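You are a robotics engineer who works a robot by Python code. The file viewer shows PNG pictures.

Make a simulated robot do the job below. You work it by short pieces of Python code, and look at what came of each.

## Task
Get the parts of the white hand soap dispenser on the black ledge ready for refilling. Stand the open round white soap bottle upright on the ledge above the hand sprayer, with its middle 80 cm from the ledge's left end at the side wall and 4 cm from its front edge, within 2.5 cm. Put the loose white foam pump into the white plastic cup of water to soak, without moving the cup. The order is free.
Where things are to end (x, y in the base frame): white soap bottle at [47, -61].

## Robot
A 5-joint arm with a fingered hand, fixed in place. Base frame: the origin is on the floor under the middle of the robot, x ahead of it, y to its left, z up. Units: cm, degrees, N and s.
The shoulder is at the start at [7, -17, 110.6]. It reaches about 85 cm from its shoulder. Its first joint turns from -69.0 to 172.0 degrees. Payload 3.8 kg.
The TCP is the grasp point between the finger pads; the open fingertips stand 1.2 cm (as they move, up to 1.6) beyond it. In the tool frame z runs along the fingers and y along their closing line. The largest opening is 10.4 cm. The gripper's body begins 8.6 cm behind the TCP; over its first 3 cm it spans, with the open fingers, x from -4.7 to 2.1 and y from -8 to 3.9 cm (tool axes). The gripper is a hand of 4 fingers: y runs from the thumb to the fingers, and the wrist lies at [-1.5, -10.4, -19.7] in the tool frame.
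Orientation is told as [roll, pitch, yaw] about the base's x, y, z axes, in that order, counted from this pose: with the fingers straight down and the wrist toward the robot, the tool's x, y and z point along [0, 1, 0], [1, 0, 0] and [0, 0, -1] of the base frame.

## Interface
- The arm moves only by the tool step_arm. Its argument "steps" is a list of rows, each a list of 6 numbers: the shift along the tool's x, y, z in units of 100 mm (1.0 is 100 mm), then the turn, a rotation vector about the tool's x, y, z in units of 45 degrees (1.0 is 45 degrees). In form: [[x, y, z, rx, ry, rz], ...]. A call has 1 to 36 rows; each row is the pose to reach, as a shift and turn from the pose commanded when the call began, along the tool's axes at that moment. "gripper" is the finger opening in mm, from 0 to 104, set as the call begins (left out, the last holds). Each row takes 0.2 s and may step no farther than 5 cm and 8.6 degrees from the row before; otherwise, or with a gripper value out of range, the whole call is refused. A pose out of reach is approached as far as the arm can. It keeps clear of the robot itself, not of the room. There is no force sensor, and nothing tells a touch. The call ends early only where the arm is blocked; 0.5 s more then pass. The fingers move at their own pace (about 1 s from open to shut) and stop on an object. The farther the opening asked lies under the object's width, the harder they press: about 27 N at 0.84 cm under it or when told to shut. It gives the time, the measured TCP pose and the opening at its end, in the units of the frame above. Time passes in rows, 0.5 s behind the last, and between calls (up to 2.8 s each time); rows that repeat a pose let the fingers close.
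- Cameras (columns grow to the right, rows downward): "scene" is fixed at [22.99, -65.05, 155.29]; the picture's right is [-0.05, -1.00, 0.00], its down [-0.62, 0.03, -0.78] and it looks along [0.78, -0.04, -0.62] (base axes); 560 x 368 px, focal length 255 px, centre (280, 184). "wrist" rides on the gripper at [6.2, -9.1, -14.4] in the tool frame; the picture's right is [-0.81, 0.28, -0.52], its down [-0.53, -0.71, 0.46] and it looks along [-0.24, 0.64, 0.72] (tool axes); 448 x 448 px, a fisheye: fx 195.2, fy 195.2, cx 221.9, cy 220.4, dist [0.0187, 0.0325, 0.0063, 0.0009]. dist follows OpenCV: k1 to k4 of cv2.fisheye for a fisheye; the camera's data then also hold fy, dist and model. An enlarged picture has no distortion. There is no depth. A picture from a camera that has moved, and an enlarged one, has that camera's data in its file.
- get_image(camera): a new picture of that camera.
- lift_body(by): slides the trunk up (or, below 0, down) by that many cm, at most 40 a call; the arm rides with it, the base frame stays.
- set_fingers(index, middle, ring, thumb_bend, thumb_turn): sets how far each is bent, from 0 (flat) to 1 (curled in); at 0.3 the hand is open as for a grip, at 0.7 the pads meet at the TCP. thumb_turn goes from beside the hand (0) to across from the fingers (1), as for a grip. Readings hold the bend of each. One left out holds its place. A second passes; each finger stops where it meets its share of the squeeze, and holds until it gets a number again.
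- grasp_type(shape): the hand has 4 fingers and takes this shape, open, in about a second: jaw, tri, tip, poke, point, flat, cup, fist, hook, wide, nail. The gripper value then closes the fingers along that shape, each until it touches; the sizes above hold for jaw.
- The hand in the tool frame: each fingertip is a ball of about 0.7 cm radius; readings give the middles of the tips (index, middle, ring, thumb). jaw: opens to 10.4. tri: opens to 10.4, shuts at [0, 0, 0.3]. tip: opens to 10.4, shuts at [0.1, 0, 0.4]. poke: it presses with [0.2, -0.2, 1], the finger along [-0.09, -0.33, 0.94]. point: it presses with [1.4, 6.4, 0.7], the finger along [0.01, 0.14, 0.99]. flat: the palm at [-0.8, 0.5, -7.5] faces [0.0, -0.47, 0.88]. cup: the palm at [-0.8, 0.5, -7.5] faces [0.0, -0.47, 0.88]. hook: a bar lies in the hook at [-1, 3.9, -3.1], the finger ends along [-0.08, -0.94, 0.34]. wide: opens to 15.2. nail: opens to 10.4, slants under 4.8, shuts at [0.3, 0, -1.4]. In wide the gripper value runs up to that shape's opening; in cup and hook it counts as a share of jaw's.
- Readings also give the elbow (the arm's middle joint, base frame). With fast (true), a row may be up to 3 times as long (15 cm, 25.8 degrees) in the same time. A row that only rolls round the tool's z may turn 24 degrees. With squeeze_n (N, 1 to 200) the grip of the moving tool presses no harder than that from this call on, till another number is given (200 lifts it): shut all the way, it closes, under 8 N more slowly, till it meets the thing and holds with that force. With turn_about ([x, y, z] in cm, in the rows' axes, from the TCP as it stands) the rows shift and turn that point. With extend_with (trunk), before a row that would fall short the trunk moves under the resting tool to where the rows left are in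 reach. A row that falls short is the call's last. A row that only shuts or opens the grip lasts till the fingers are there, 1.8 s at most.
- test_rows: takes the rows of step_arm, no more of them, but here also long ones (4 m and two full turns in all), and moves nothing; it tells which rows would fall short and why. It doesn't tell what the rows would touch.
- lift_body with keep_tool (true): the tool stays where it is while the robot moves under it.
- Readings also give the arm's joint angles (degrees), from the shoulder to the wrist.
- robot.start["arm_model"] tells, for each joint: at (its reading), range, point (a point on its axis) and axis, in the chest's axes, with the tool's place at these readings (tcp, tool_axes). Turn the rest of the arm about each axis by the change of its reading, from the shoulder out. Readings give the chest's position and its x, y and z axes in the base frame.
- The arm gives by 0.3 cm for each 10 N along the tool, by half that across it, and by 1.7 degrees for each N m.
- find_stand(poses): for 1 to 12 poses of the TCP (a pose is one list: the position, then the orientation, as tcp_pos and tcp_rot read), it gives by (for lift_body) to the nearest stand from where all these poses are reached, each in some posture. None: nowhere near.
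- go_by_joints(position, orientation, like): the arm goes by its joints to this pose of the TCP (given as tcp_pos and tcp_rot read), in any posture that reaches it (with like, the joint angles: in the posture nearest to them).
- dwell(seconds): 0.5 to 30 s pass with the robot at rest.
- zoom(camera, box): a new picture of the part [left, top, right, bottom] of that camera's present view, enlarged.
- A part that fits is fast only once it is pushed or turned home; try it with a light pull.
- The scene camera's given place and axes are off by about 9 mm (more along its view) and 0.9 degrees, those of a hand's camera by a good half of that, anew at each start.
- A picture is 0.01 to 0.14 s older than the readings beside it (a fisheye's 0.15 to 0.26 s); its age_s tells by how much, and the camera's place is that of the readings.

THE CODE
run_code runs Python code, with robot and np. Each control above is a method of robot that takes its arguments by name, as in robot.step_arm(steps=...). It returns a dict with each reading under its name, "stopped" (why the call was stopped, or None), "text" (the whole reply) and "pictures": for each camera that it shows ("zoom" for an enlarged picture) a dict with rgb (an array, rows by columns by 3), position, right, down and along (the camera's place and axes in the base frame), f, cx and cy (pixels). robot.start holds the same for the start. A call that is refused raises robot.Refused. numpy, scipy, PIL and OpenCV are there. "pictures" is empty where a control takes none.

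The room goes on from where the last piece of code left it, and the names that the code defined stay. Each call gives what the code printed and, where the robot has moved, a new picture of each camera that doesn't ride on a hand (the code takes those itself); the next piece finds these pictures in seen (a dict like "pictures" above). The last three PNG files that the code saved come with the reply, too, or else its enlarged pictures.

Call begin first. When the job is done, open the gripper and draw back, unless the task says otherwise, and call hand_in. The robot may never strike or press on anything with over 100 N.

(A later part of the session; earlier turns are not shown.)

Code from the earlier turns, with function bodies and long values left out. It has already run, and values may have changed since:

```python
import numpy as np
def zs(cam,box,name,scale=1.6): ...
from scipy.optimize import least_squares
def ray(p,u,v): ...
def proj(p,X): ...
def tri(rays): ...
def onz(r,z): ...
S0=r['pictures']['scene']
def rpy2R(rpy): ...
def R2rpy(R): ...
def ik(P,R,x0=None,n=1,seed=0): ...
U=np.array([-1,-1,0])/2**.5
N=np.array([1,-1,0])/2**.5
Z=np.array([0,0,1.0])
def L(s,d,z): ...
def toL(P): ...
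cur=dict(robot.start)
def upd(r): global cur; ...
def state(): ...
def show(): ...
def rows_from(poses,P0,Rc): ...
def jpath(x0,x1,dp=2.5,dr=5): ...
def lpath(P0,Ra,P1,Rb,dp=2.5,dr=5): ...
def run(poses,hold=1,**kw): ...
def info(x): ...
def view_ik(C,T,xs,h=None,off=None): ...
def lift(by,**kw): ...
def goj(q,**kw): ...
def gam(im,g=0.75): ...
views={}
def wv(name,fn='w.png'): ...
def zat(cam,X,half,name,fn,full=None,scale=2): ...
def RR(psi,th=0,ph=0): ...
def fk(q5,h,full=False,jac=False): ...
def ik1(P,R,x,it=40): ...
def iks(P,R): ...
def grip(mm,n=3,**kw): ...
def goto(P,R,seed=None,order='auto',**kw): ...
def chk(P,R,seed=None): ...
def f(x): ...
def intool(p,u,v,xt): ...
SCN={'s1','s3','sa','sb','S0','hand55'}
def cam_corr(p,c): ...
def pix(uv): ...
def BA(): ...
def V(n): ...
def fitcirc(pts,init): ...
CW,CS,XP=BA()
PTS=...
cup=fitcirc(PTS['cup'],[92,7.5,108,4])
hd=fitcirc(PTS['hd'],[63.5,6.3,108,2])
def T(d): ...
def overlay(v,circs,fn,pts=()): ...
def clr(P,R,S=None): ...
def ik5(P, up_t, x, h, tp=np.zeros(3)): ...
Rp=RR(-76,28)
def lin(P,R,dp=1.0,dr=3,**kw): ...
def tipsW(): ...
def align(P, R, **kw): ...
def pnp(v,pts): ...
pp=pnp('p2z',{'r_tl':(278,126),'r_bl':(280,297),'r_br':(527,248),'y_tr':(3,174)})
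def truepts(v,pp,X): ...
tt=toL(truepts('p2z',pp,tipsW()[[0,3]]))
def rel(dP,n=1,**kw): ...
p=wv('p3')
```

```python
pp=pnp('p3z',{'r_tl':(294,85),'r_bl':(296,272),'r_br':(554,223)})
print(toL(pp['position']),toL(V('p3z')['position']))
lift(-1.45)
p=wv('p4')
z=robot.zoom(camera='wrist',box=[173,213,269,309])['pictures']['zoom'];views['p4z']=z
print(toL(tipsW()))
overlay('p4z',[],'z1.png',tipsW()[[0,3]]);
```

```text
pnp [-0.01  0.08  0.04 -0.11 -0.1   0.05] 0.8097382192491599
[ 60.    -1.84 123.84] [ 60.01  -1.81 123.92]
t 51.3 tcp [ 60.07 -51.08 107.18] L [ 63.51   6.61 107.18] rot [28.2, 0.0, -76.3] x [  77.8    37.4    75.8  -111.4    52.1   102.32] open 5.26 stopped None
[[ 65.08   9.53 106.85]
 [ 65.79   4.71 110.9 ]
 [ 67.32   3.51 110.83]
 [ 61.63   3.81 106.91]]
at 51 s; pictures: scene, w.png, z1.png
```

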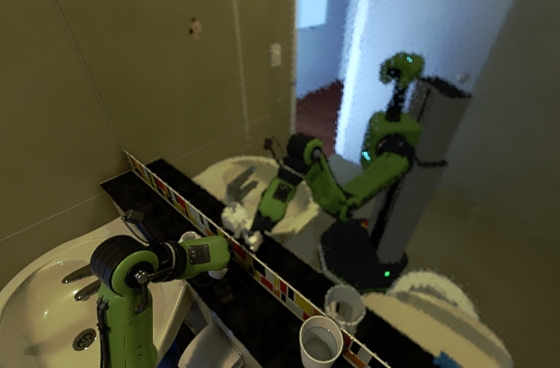

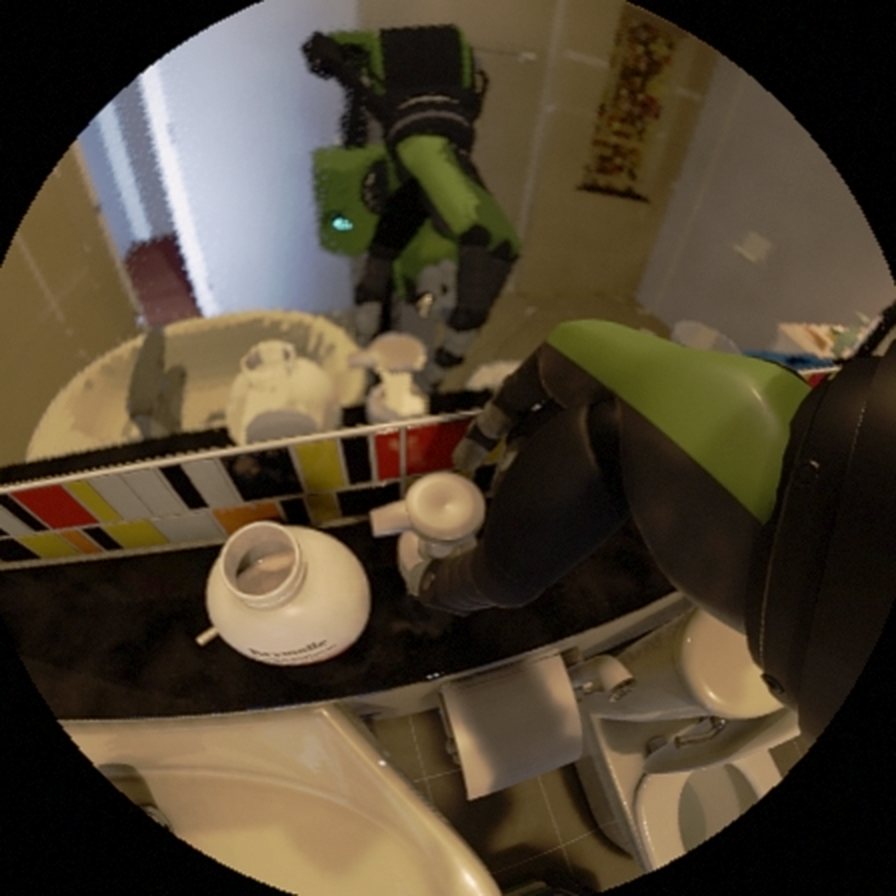

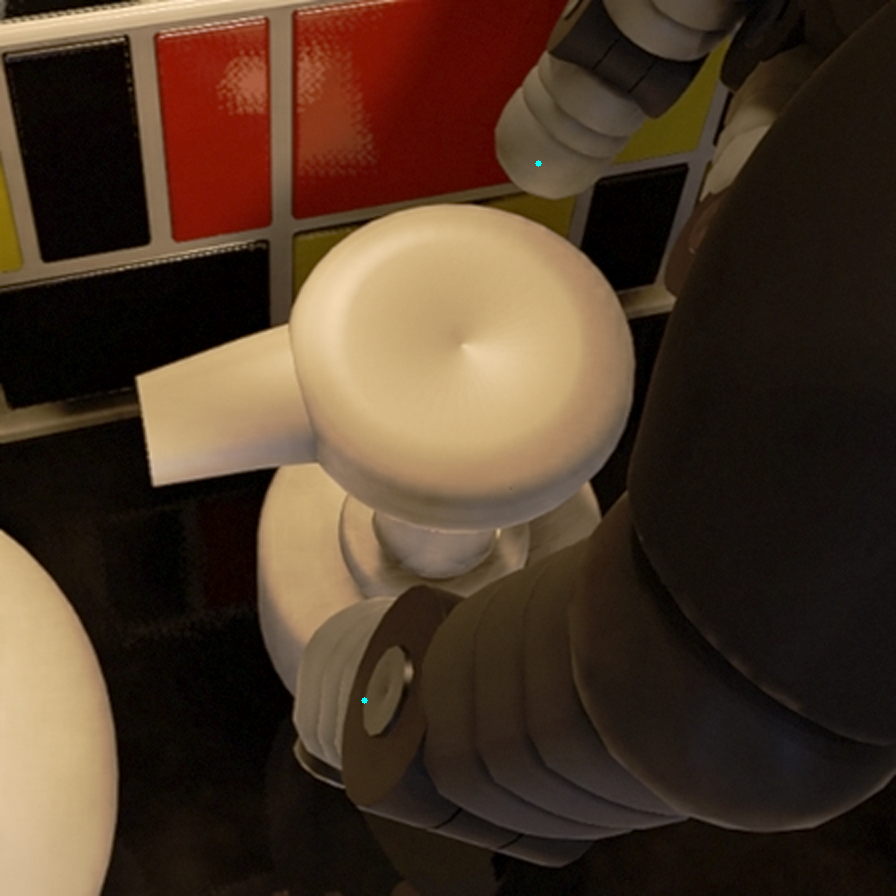

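```python
grip(0,n=8,squeeze_n=6)
p=wv('p5')
z=robot.zoom(camera='wrist',box=[173,213,269,309])['pictures']['zoom'];views['p5z']=z
overlay('p5z',[],'z1.png',tipsW()[[0,3]]);show()
```

```text
open 2.86 bend [0.58, 1.0, 1.0, 0.58, 1.0] tips [[0.03, 2.13, 0.32], [-0.8, -0.28, -5.91], [-2.55, -0.39, -6.6], [0.05, -2.55, 0.31]] None
t 54.1 tcp [ 60.14 -51.12 107.28] L [ 63.48   6.69 107.28] rot [28.0, 0.2, -76.2] x [  77.7    37.3    75.7  -111.4    52.1   102.33] open 2.86 stopped None
at 54 s; pictures: scene, w.png, z1.png
```

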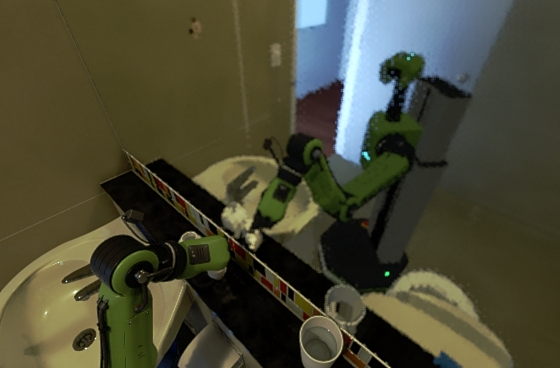

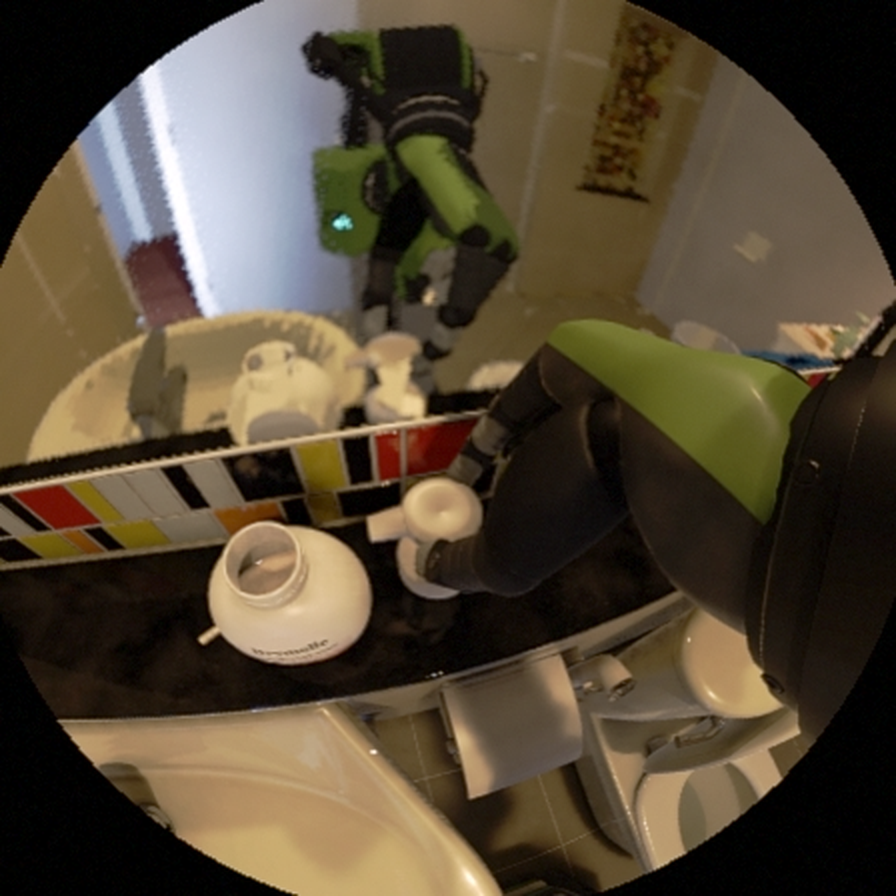

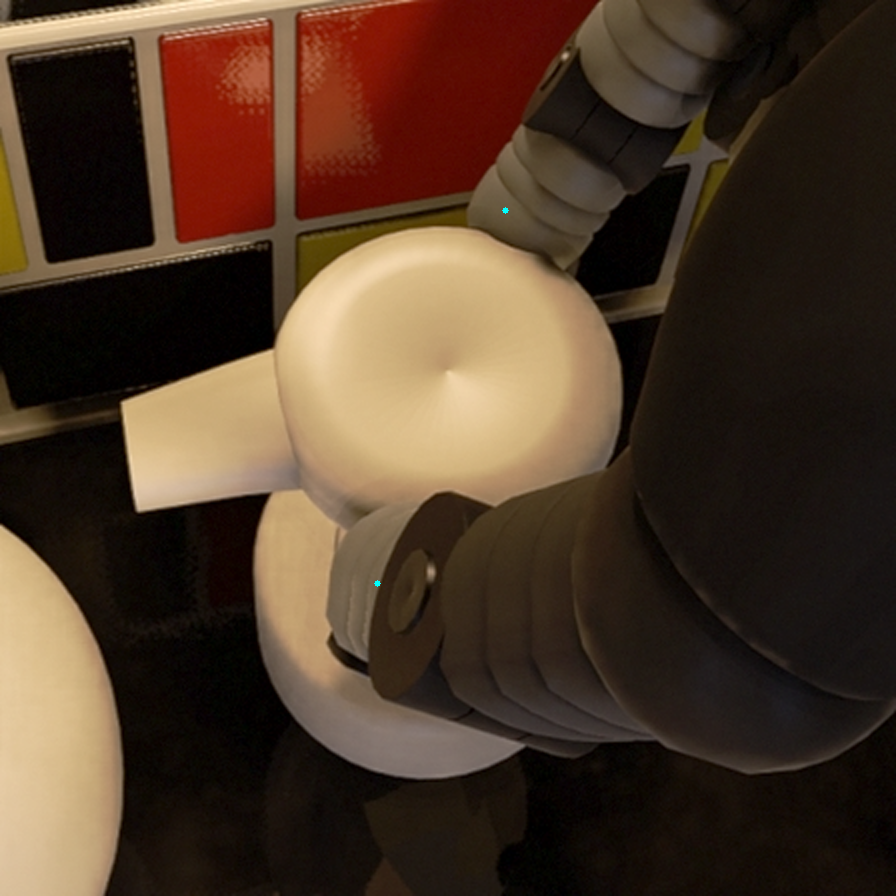

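```python
upd(robot.dwell(seconds=0.6));print(cur['opening'],cur['fingertips'])
lift(2);print(cur['fingertips'])
p=wv('p6')
z=robot.zoom(camera='wrist',box=[173,213,269,309])['pictures']['zoom'];views['p6z']=z
overlay('p6z',[],'z1.png',tipsW()[[0,3]])
zat('scene',L(63.5,6.7,104),25,'p6s','z2.png',cam_corr(S0,CS));SCN.add('p6s')
```

```text
2.86 [[0.03, 2.13, 0.32], [-0.83, -0.21, -5.86], [-2.55, -0.39, -6.6], [0.05, -2.55, 0.31]]
t 55.7 tcp [ 60.13 -51.2  109.2 ] L [ 63.55   6.74 109.2 ] rot [28.0, 0.1, -76.2] x [  77.6    37.3    75.9  -111.4    52.2   104.41] open 2.86 stopped None
[[0.03, 2.13, 0.32], [-0.83, -0.21, -5.86], [-2.55, -0.39, -6.6], [0.05, -2.55, 0.31]]
p6s [np.float64(178.29400357247906), np.float64(238.37783295631556), np.float64(254.38096009421818), np.float64(288.37783295631556)] 1878.0 751.0 -397.4
at 56 s; pictures: scene, w.png, z1.png, z2.png
```

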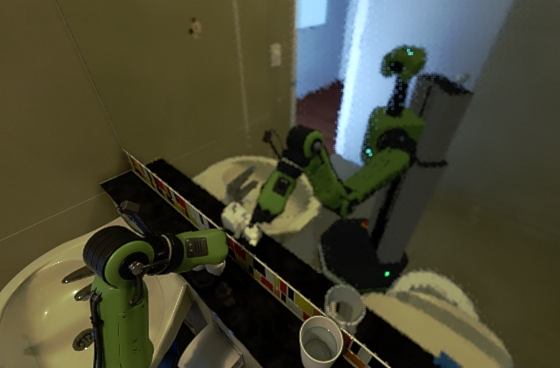

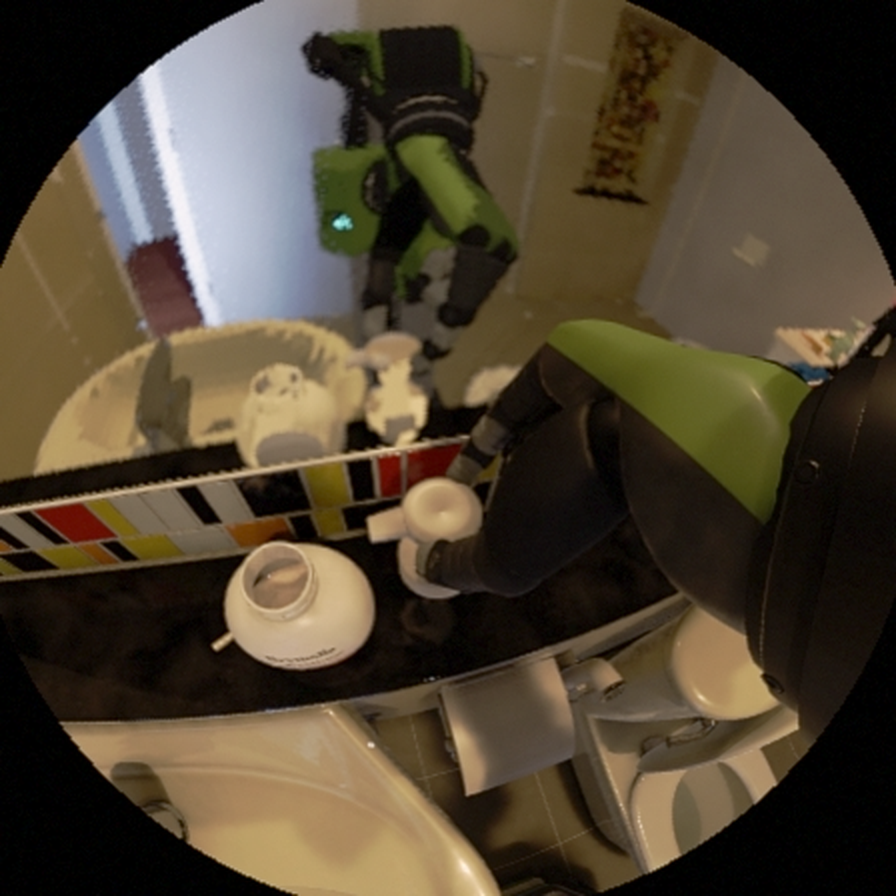

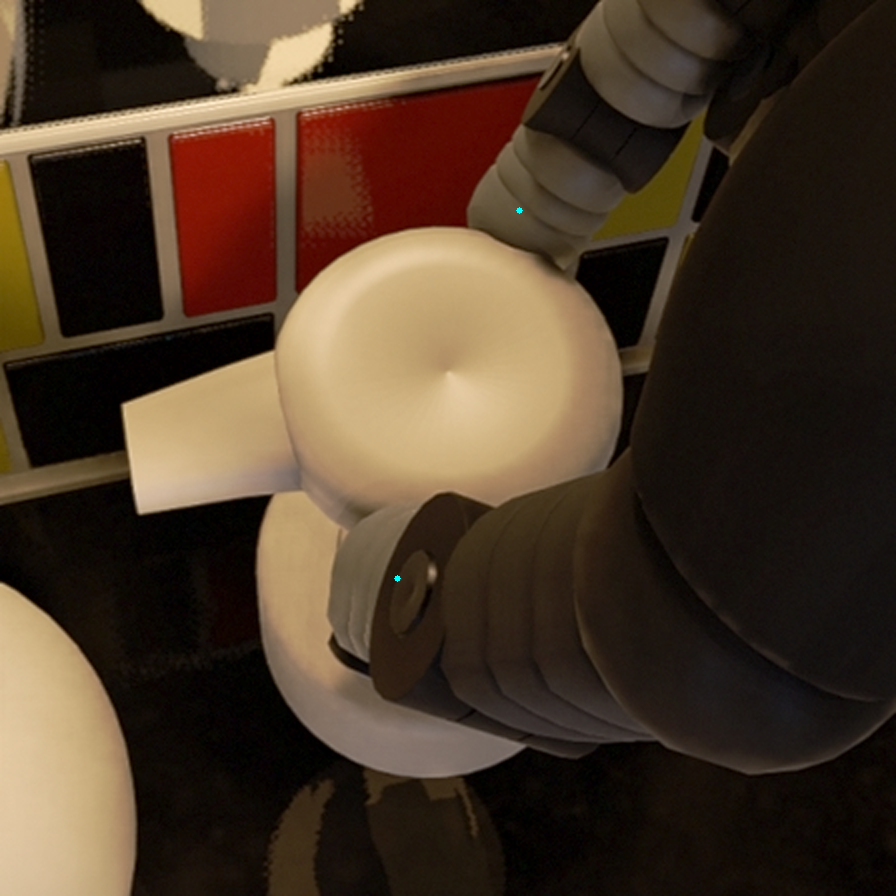

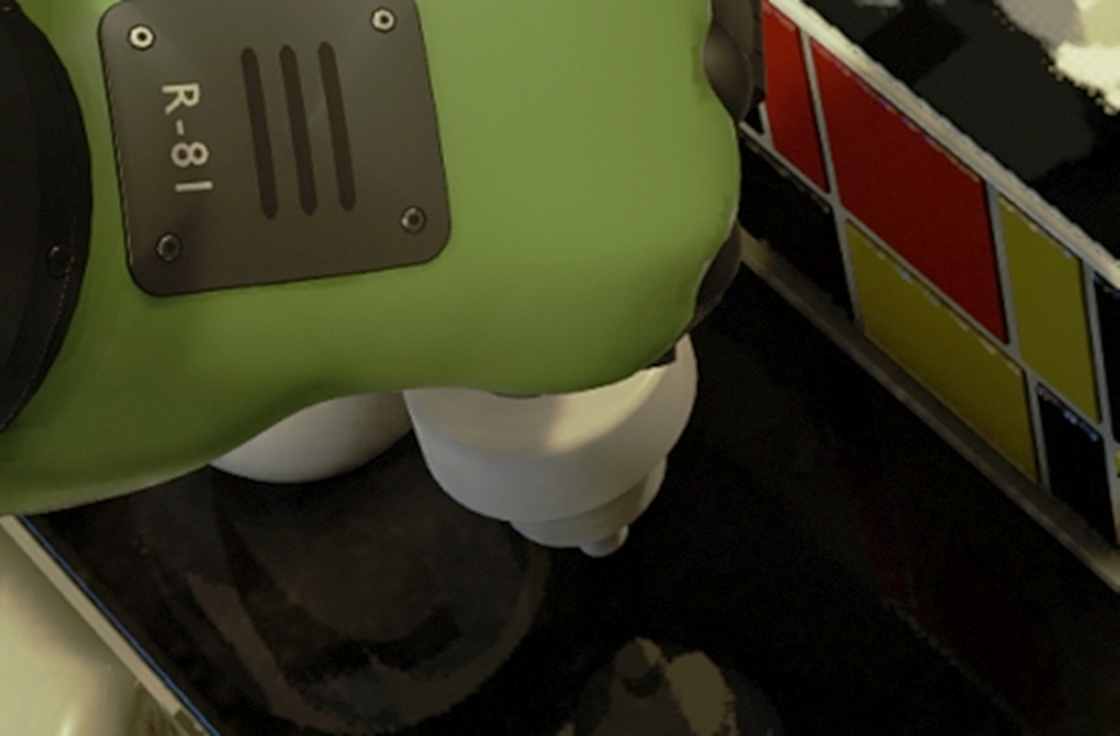

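```python
HP=np.array([0.04,-0.15,0.2])
P,R,x=state();h0=toL(P+R@HP);print(h0)
def plan5(wps,up_t,tp,x,step=1.0):
    out=[];xs=[];p,r=fk(x[:5],x[5]);a=toL(p+r@tp);xx=x.copy()
    for b in wps:
        b=np.array(b,float);n=int(np.ceil(np.linalg.norm(b-a)/step))
        for k in range(1,n+1):
            xx,e=ik5(L(*(a+(b-a)*k/n)),up_t,xx,x[5],tp);xs.append((xx,e));out.append(fk(xx[:5],xx[5]))
        a=b
    return out,xs
UPT=Rp.T@Z
ps,xs=plan5([(91.5,8.4,h0[2])],UPT,HP,x)
for (pp_,rr),(xx,e) in list(zip(ps,xs))[::3]+[(ps[-1],xs[-1])]: print(toL(pp_),R2rpy(rr),xx,round(e,2),clr(pp_,rr))
```

```text
[ 63.36   6.68 109.04]
[ 64.41   6.59 109.27] [ 28.    -0.   -77.38] [  77.26   38.27   76.41 -111.75   52.57  104.41] 0.0 (np.float64(11.2), np.float64(108.2))
[ 67.34   6.78 109.26] [ 28.    -0.   -81.25] [  76.41   41.17   77.47 -112.71   54.06  104.41] 0.0 (np.float64(11.2), np.float64(108.2))
[ 70.26   6.97 109.25] [ 28.    -0.   -85.12] [  75.65   44.08   78.07 -113.38   55.53  104.41] 0.0 (np.float64(11.1), np.float64(108.2))
[ 73.19   7.15 109.25] [ 28.    -0.   -88.96] [  74.97   46.96   78.22 -113.76   56.96  104.41] 0.0 (np.float64(11.1), np.float64(108.1))
[ 76.11   7.34 109.24] [ 28.     0.   -92.74] [  74.39   49.81   77.94 -113.83   58.32  104.41] 0.0 (np.float64(11.0), np.float64(108.1))
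[ 79.03   7.53 109.23] [ 28.   -0.  -96.4] [  73.91   52.61   77.21 -113.58   59.55  104.41] 0.0 (np.float64(11.0), np.float64(108.1))
[ 81.96   7.71 109.22] [ 28.    -0.   -99.89] [  73.56   55.32   76.05 -113.01   60.62  104.41] 0.0 (np.float64(11.0), np.float64(108.1))
[ 84.88   7.9  109.22] [  28.     -0.   -103.15] [  73.38   57.94   74.45 -112.09   61.45  104.41] 0.0 (np.float64(11.0), np.float64(108.1))
[ 87.8    8.09 109.21] [  28.     -0.   -106.07] [  73.42   60.44   72.41 -110.78   61.94  104.41] 0.0 (np.float64(11.0), np.float64(108.1))
[ 90.72   8.28 109.2 ] [  28.     -0.   -108.56] [  73.77   62.81   69.9  -109.05   61.98  104.41] 0.0 (np.float64(11.0), np.float64(108.1))
[ 91.69   8.35 109.2 ] [  28.     -0.   -109.27] [  73.97   63.56   68.95 -108.38   61.86  104.41] 0.0 (np.float64(11.0), np.float64(108.1))
at 56 s; pictures: none, as the robot has not moved
```

```python
ps,xs=plan5([(79.5,7.2,h0[2])],UPT,HP,state()[2],0.8)
run(ps)
print(cur['fingertips'])
lift(11)
print(cur['fingertips'])
p=wv('c1')
zat('scene',L(84,7.5,111),45,'c1s','z2.png',cam_corr(S0,CS));SCN.add('c1s')
```

```text
t 60.5 tcp [ 49.01 -62.93 109.16] L [ 79.71   7.17 109.16] rot [28.4, 0.3, -97.4] x [  74.1    53.3    78.2  -114.7    60.    103.93] open 2.86 stopped None
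[[0.03, 2.13, 0.32], [-0.83, -0.21, -5.86], [-2.55, -0.39, -6.6], [0.05, -2.55, 0.31]]
t 62.3 tcp [ 49.13 -62.98 120.13] L [ 79.66   7.29 120.13] rot [28.3, 0.3, -97.4] x [  74.1    53.3    78.2  -114.7    60.    114.89] open 2.86 stopped None
[[0.03, 2.13, 0.32], [-0.83, -0.21, -5.86], [-2.55, -0.39, -6.6], [0.05, -2.55, 0.31]]
c1s [np.float64(216.44973480781337), np.float64(260.2668581795232), np.float64(353.40625654694384), np.float64(350.2668581795232)] 1043.0 261.6 -310.6
at 62 s; pictures: scene, w.png, z2.png
```

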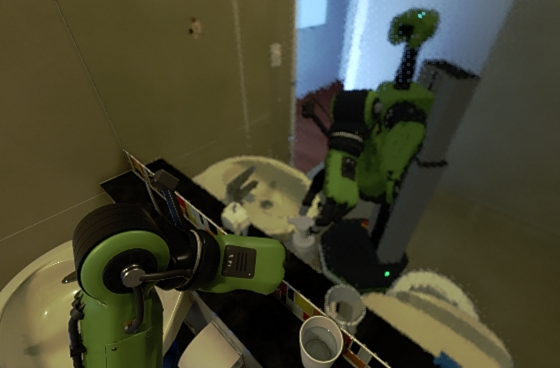

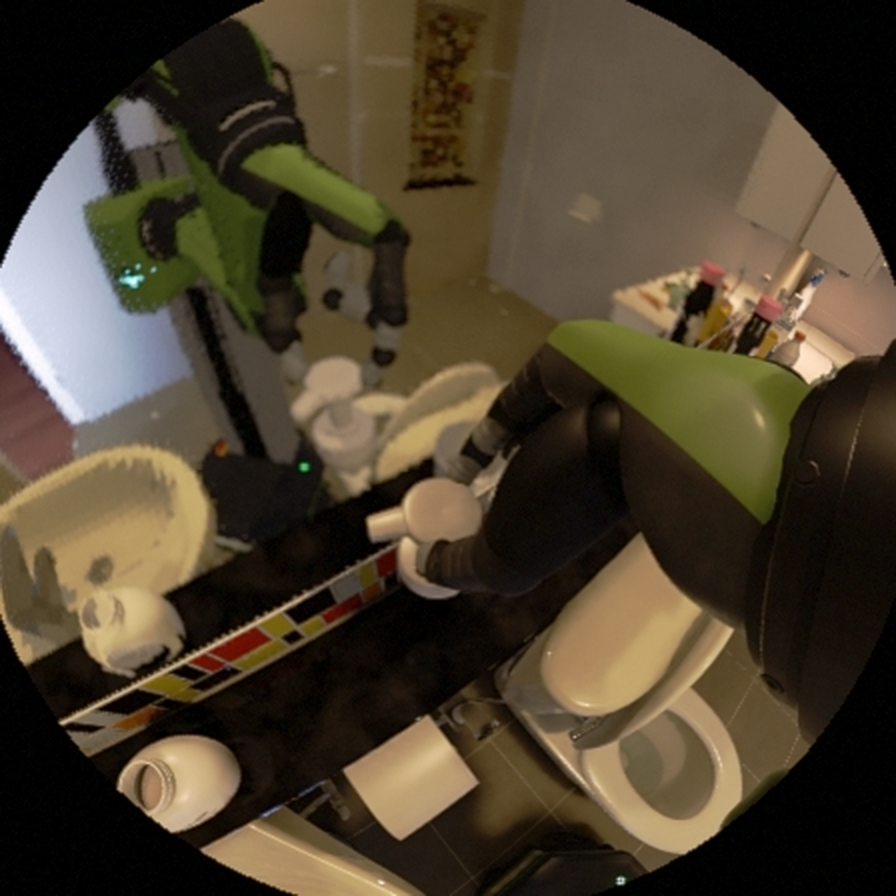

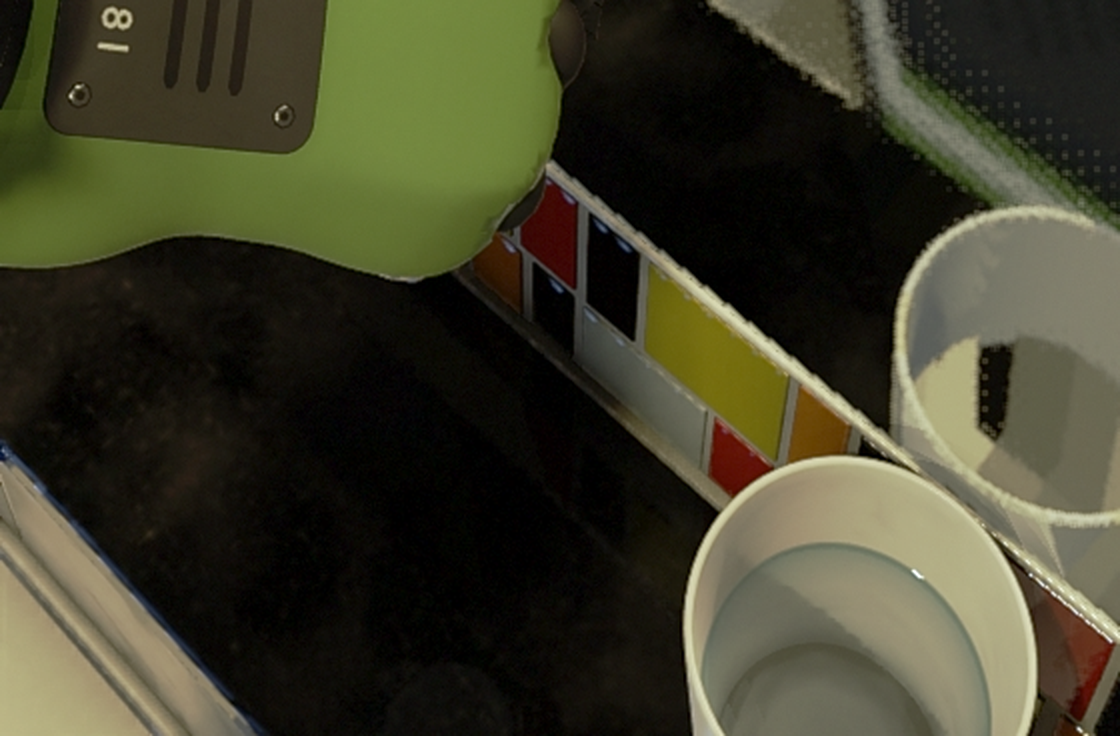

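```python
P,R,x=state();h0=toL(P+R@HP);print(h0)
ps,xs=plan5([(91.45,8.42,h0[2])],UPT,HP,x,0.8)
print(xs[-1],clr(*ps[-1]))
run(ps)
P,R,x=state();print(toL(P+R@HP),cur['fingertips'])
p=wv('c2')
zat('wrist',L(91.3,8.6,110),50,'c2z','z1.png',p)
overlay('c2z',[cup],'z1.png');
zat('scene',L(91.3,8.6,109),35,'c2s','z2.png',cam_corr(S0,CS));SCN.add('c2s')
overlay('c2s',[cup],'z2.png',[L(91.45,8.42,110.2)]);
```

```text
[ 79.46   7.3  119.97]
(array([  75.32,   63.33,   68.37, -108.06,   60.08,  114.89]), np.float64(1.036336647413842e-11)) (np.float64(11.1), np.float64(119.0))
t 66.1 tcp [ 41.39 -72.08 120.28] L [ 91.56   8.25 120.28] rot [28.1, -0.3, -108.1] x [  74.9    63.5    69.4  -108.5    60.3   114.87] open 2.86 stopped None
[ 91.37   8.3  120.12] [[0.03, 2.13, 0.32], [-0.83, -0.21, -5.86], [-2.55, -0.39, -6.6], [0.05, -2.55, 0.31]]
c2z [np.float64(163.52014140457848), np.float64(243.8101433716036), np.float64(263.52014140457845), np.float64(343.8101433716036)] 719.8 259.5 -87.6
c2s [np.float64(268.35618317489326), np.float64(299.90863495553265), np.float64(374.877922305328), 368] 1335.4 62.8 -595.0
at 66 s; pictures: scene, w.png, z1.png, z2.png
```

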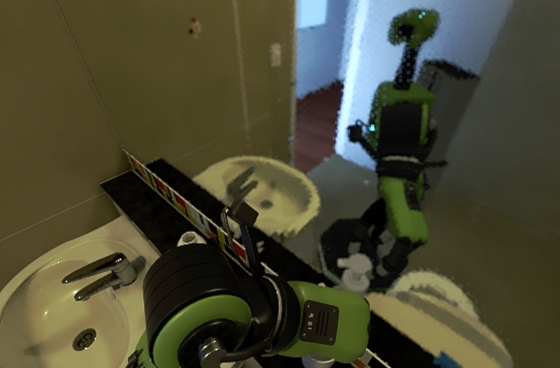

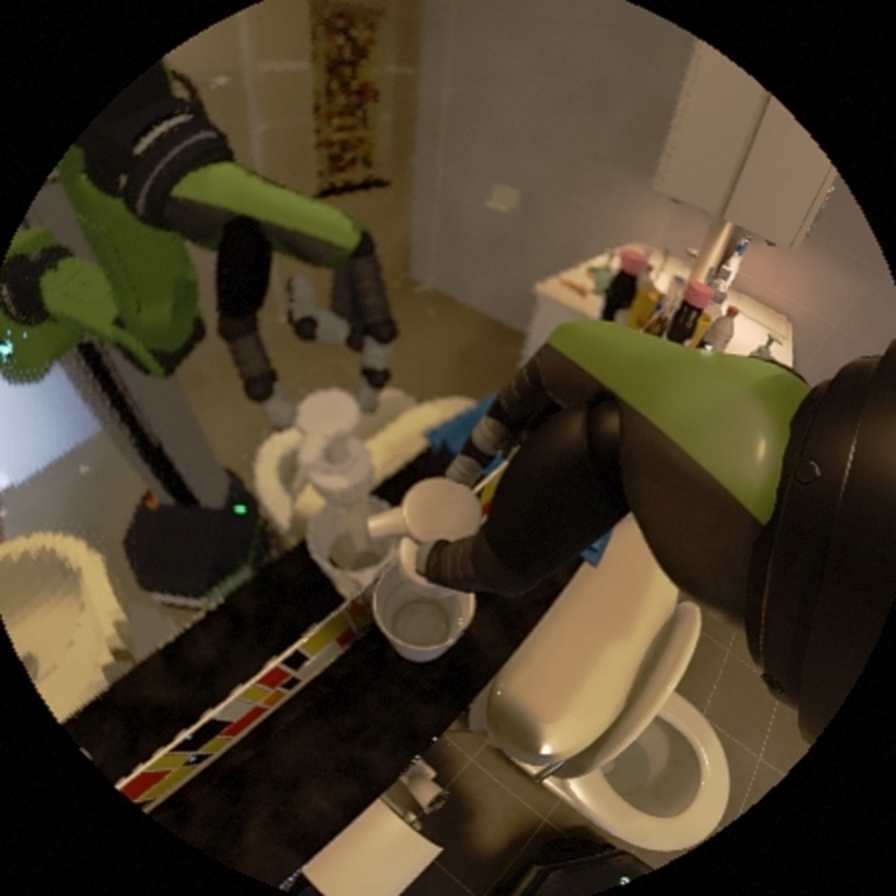

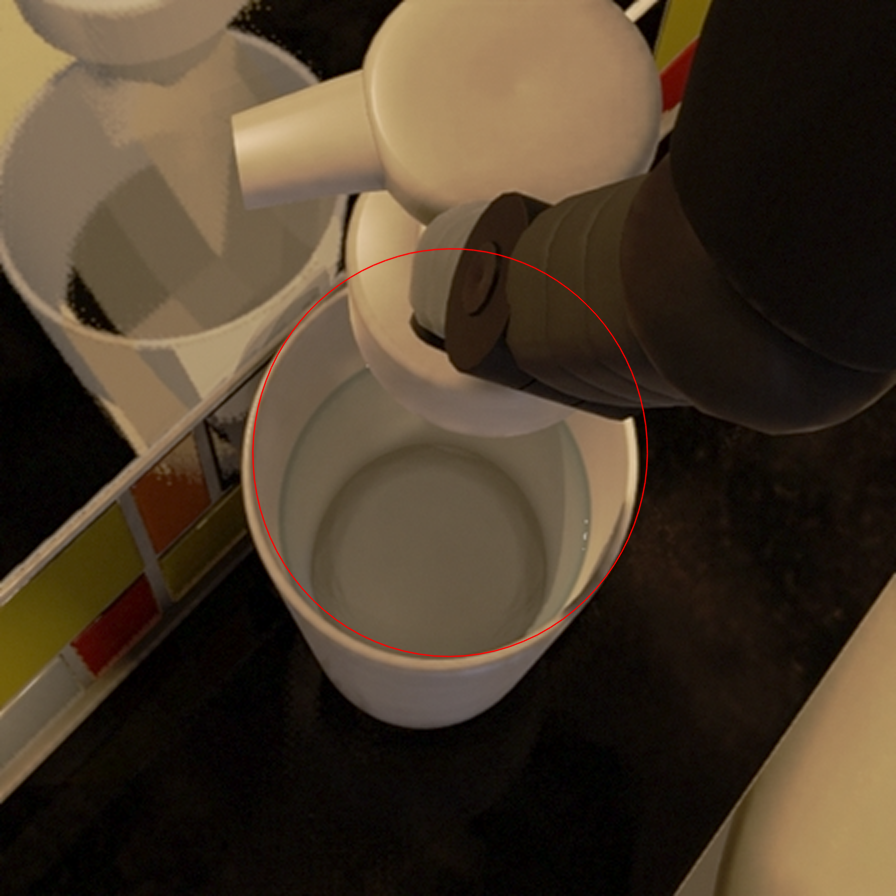

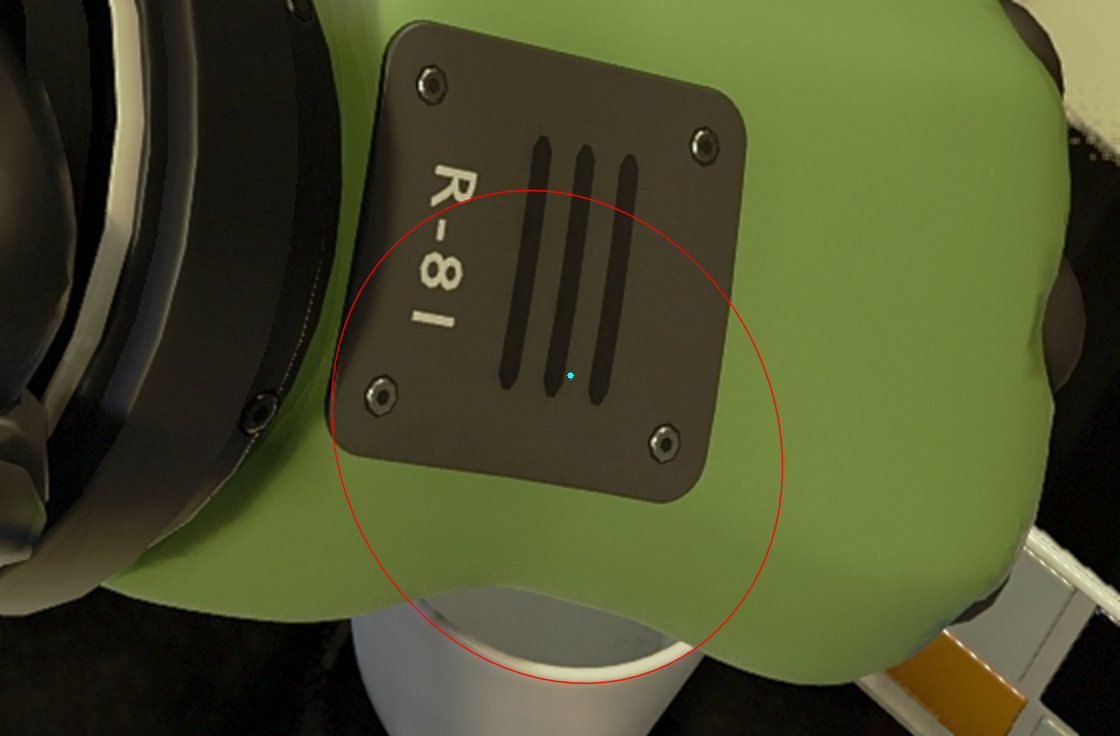

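```python
def fit2(v,uvs,z,r=None,p=None):
    p=V(v) if p is None else p
    Q=np.array([toL(onz(ray(p,*pix(uv)),z))[:2] for uv in uvs])
    s=least_squares(lambda a:np.linalg.norm(Q-a[:2],axis=1)-(a[2] if r is None else r),[*Q.mean(0),2]);return s.x,np.abs(s.fun).max().round(2)
print('cup',fit2('c2z',[(243,470),(265,370),(330,297),(280,590),(350,650),(430,667),(540,636),(615,555),(638,460)],107.6))
print('head',fit2('c2z',[(363,70),(400,2),(640,28),(662,110),(650,170),(420,217),(385,185)],120.1))
print('collar',fit2('c2z',[(350,300),(375,375),(430,422),(490,436),(550,425)],114.35,2.15))
```

```text
cup (array([91.01,  8.64,  3.66]), np.float64(0.04))
head (array([91.34,  8.39,  1.91]), np.float64(0.06))
collar (array([91.44,  8.32,  2.  ]), np.float64(0.01))
at 66 s; pictures: none, as the robot has not moved
```

```python
rel(-0.17*U+0.12*N)
lift(-4);lift(-3.6)
print(cur['fingertips'],toL(tipsW()))
p=wv('c3')
zat('wrist',L(91.3,8.6,109),52,'c3z','z1.png',p)
overlay('c3z',[cup],'z1.png');
zat('scene',L(91.3,8.6,107),35,'c3s','z2.png',cam_corr(S0,CS));SCN.add('c3s')
overlay('c3s',[cup],'z2.png');
```

```text
t 67.1 tcp [ 41.47 -72.02 120.28] L [ 91.46   8.27 120.28] rot [28.1, -0.4, -108.2] x [  74.7    63.4    69.6  -108.7    60.5   114.87] open 2.86 stopped None
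t 68.2 tcp [ 41.36 -71.92 116.34] L [ 91.47   8.12 116.34] rot [28.0, -0.5, -108.2] x [  74.5    63.4    69.7  -108.8    60.6   110.99] open 2.86 stopped None
t 69.3 tcp [ 41.5  -72.06 112.61] L [ 91.47   8.32 112.61] rot [27.8, -0.3, -108.3] x [  74.2    63.4    69.6  -108.8    60.8   107.66] open 2.86 stopped None
[[0.03, 2.13, 0.32], [-0.83, -0.21, -5.86], [-2.55, -0.39, -6.6], [0.05, -2.55, 0.31]] [[ 93.3    9.43 112.35]
 [ 92.82   5.11 117.41]
 [ 93.5    3.36 117.26]
 [ 89.11   7.34 112.35]]
c3z [np.float64(164.88893821795656), np.float64(220.47874573431557), np.float64(268.8889382179566), np.float64(324.47874573431557)] 746.4 245.9 1.2
c3s [np.float64(267.19916629438336), np.float64(304.5155796347097), np.float64(373.7209054248181), 368] 1335.4 68.0 -595.0
at 69 s; pictures: scene, w.png, z1.png, z2.png
```

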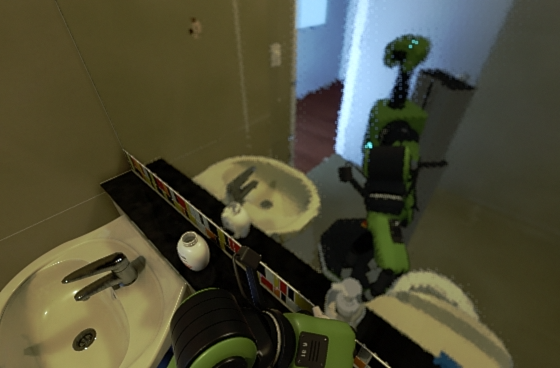

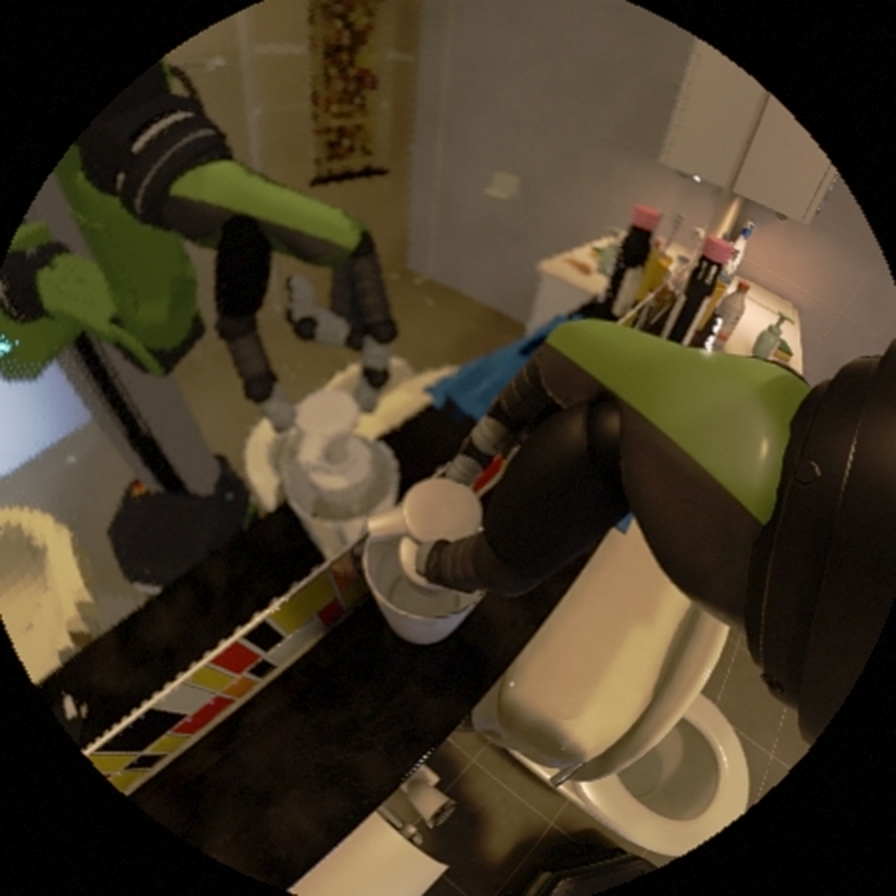

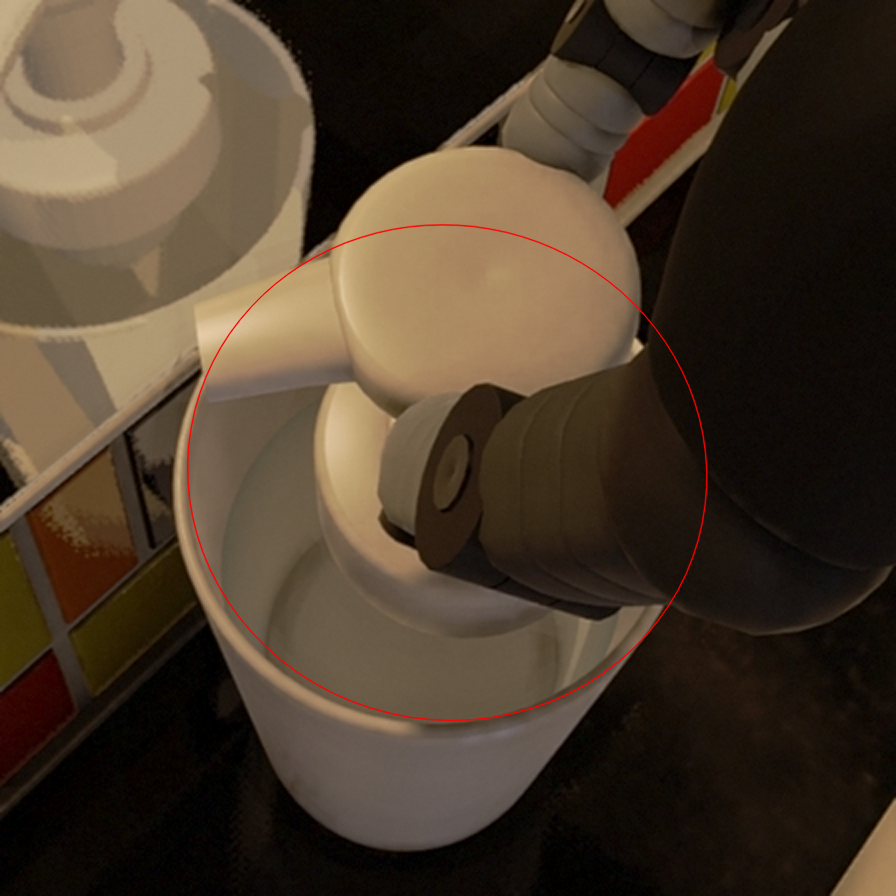

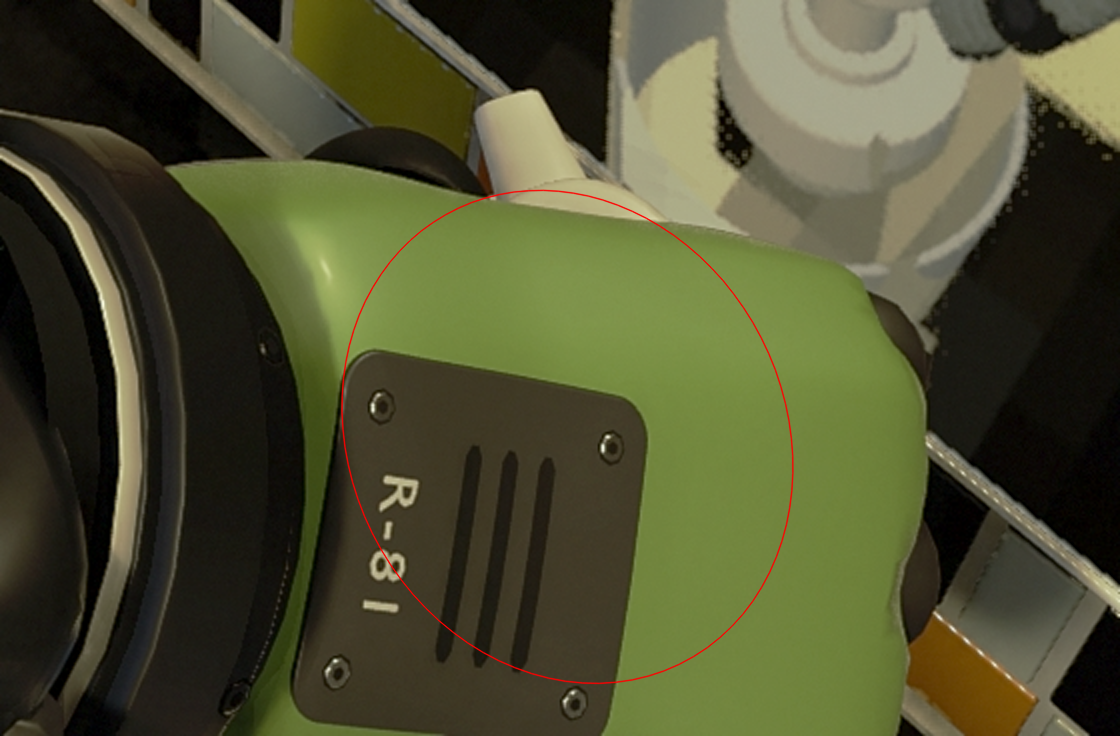

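```python
print('cup',fit2('c3z',[(173,490),(192,385),(200,595),(270,680),(350,722),(440,735),(540,714),(620,665),(665,605)],107.6))
print('head',fit2('c3z',[(331,265),(365,185),(470,147),(600,195),(640,285),(632,355),(390,412),(352,375)],112.45))
print('collar',fit2('c3z',[(320,520),(350,580),(410,625),(470,638),(530,626)],106.7,2.15))
lift(-2.0);lift(-1.7)
print(cur['fingertips'],toL(tipsW()))
p=wv('c4')
zat('wrist',L(91.3,8.6,108),52,'c4z','z1.png',p)
overlay('c4z',[cup],'z1.png');
zat('scene',L(91.3,8.6,107),35,'c4s','z2.png',cam_corr(S0,CS));SCN.add('c4s')
overlay('c4s',[cup],'z2.png');
```

```text
cup (array([91.06,  8.66,  3.69]), np.float64(0.02))
head (array([91.21,  8.44,  1.91]), np.float64(0.11))
collar (array([91.35,  8.29,  2.  ]), np.float64(0.02))
t 70.3 tcp [ 41.47 -71.94 110.78] L [ 91.41   8.21 110.78] rot [27.8, -0.4, -108.2] x [  74.4    63.4    69.7  -108.9    60.7   105.55] open 2.86 stopped None
t 71.2 tcp [ 41.5  -72.1  109.06] L [ 91.5    8.34 109.06] rot [27.6, -0.4, -108.3] x [  74.2    63.4    69.6  -108.8    60.8   104.13] open 2.95 stopped None
[[0.11, 2.12, 0.39], [-0.83, -0.21, -5.86], [-2.55, -0.39, -6.6], [0.0, -2.49, 0.22]] [[ 93.27   9.55 108.78]
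 [ 92.83   5.15 113.87]
 [ 93.51   3.4  113.72]
 [ 89.23   7.32 108.85]]
c4z [np.float64(167.0751621874464), np.float64(208.38482559637936), np.float64(271.0751621874464), np.float64(312.38482559637936)] 765.3 237.0 51.0
c4s [np.float64(267.19916629438336), np.float64(304.5155796347097), np.float64(373.7209054248181), 368] 1335.4 68.0 -595.0
at 71 s; pictures: scene, w.png, z1.png, z2.png
```

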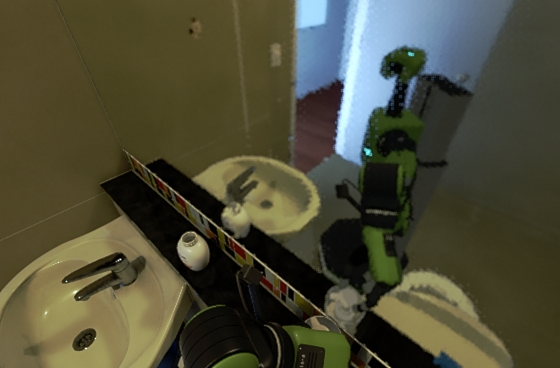

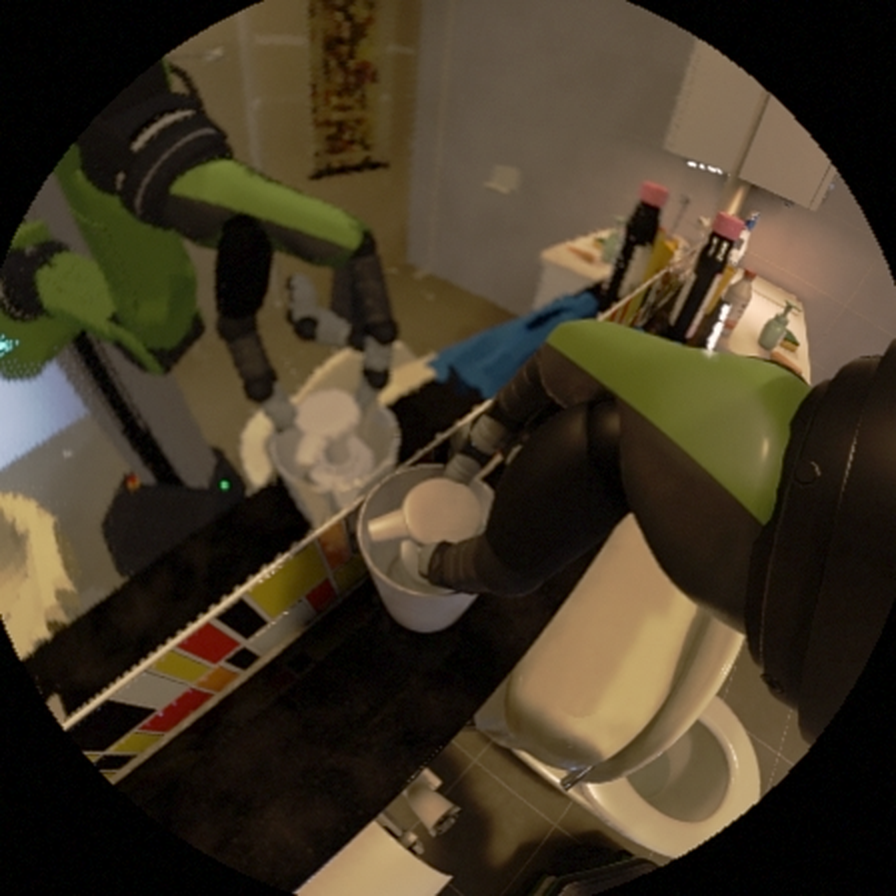

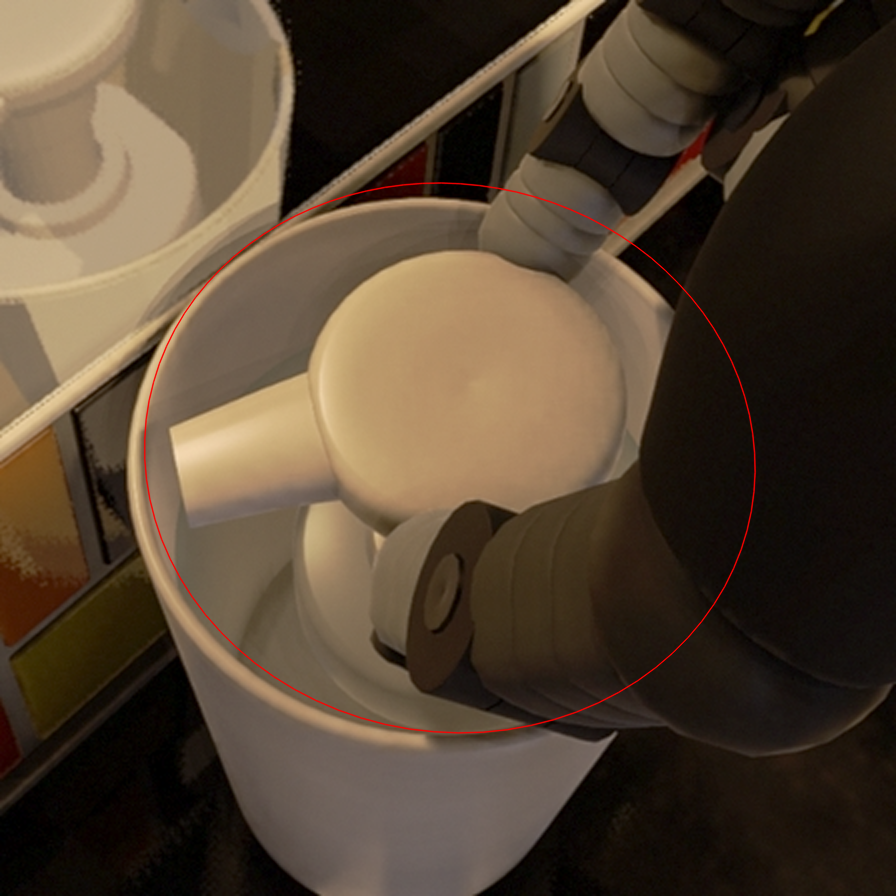

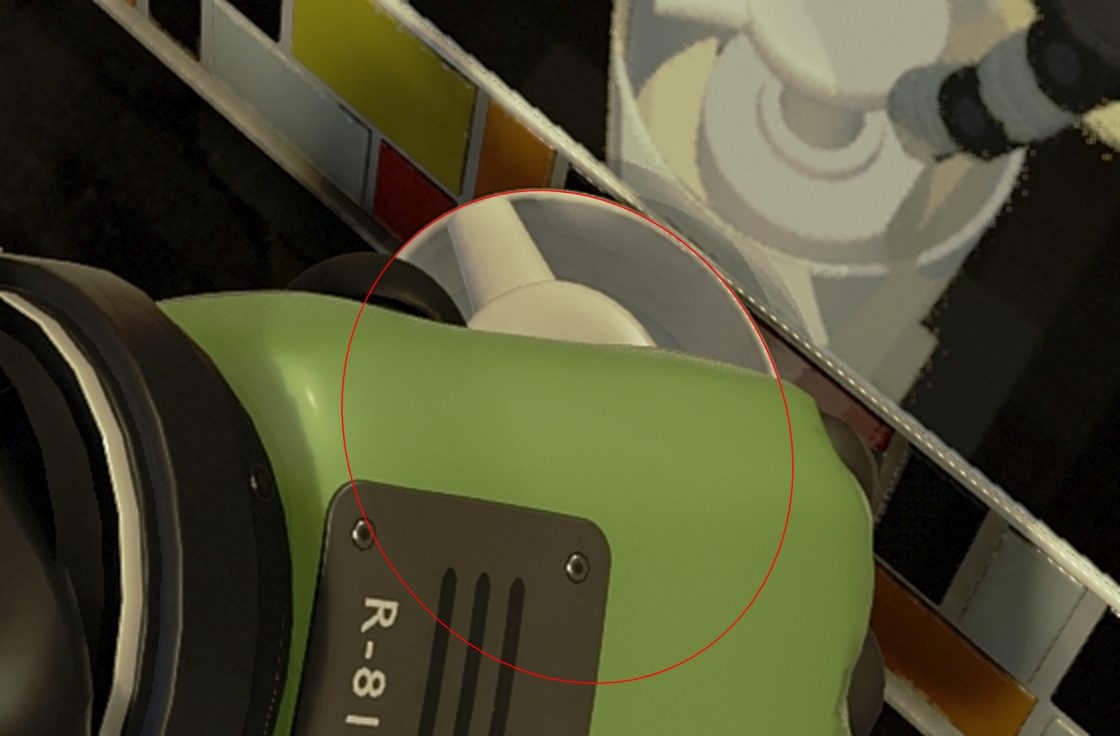

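```python
grip(46,n=6)
p=wv('c5')
zat('wrist',L(91.3,8.6,108),52,'c5z','z1.png',p)
overlay('c5z',[cup],'z1.png');
zat('scene',L(91.3,8.6,107),35,'c5s','z2.png',cam_corr(S0,CS));SCN.add('c5s')
overlay('c5s',[cup],'z2.png');
```

```text
open 4.48 bend [0.52, 0.93, 0.95, 0.52, 1.0] tips [[-0.02, 3.09, 0.37], [-0.8, -0.42, -4.72], [-2.47, -0.69, -5.53], [0.07, -3.11, 0.27]] None
c5z [np.float64(167.22196846036576), np.float64(208.4441902110682), np.float64(271.22196846036576), np.float64(312.4441902110682)] 765.3 237.0 51.0
c5s [np.float64(267.19916629438336), np.float64(304.5155796347097), np.float64(373.7209054248181), 368] 1335.4 68.0 -595.0
at 73 s; pictures: scene, w.png, z1.png, z2.png
```

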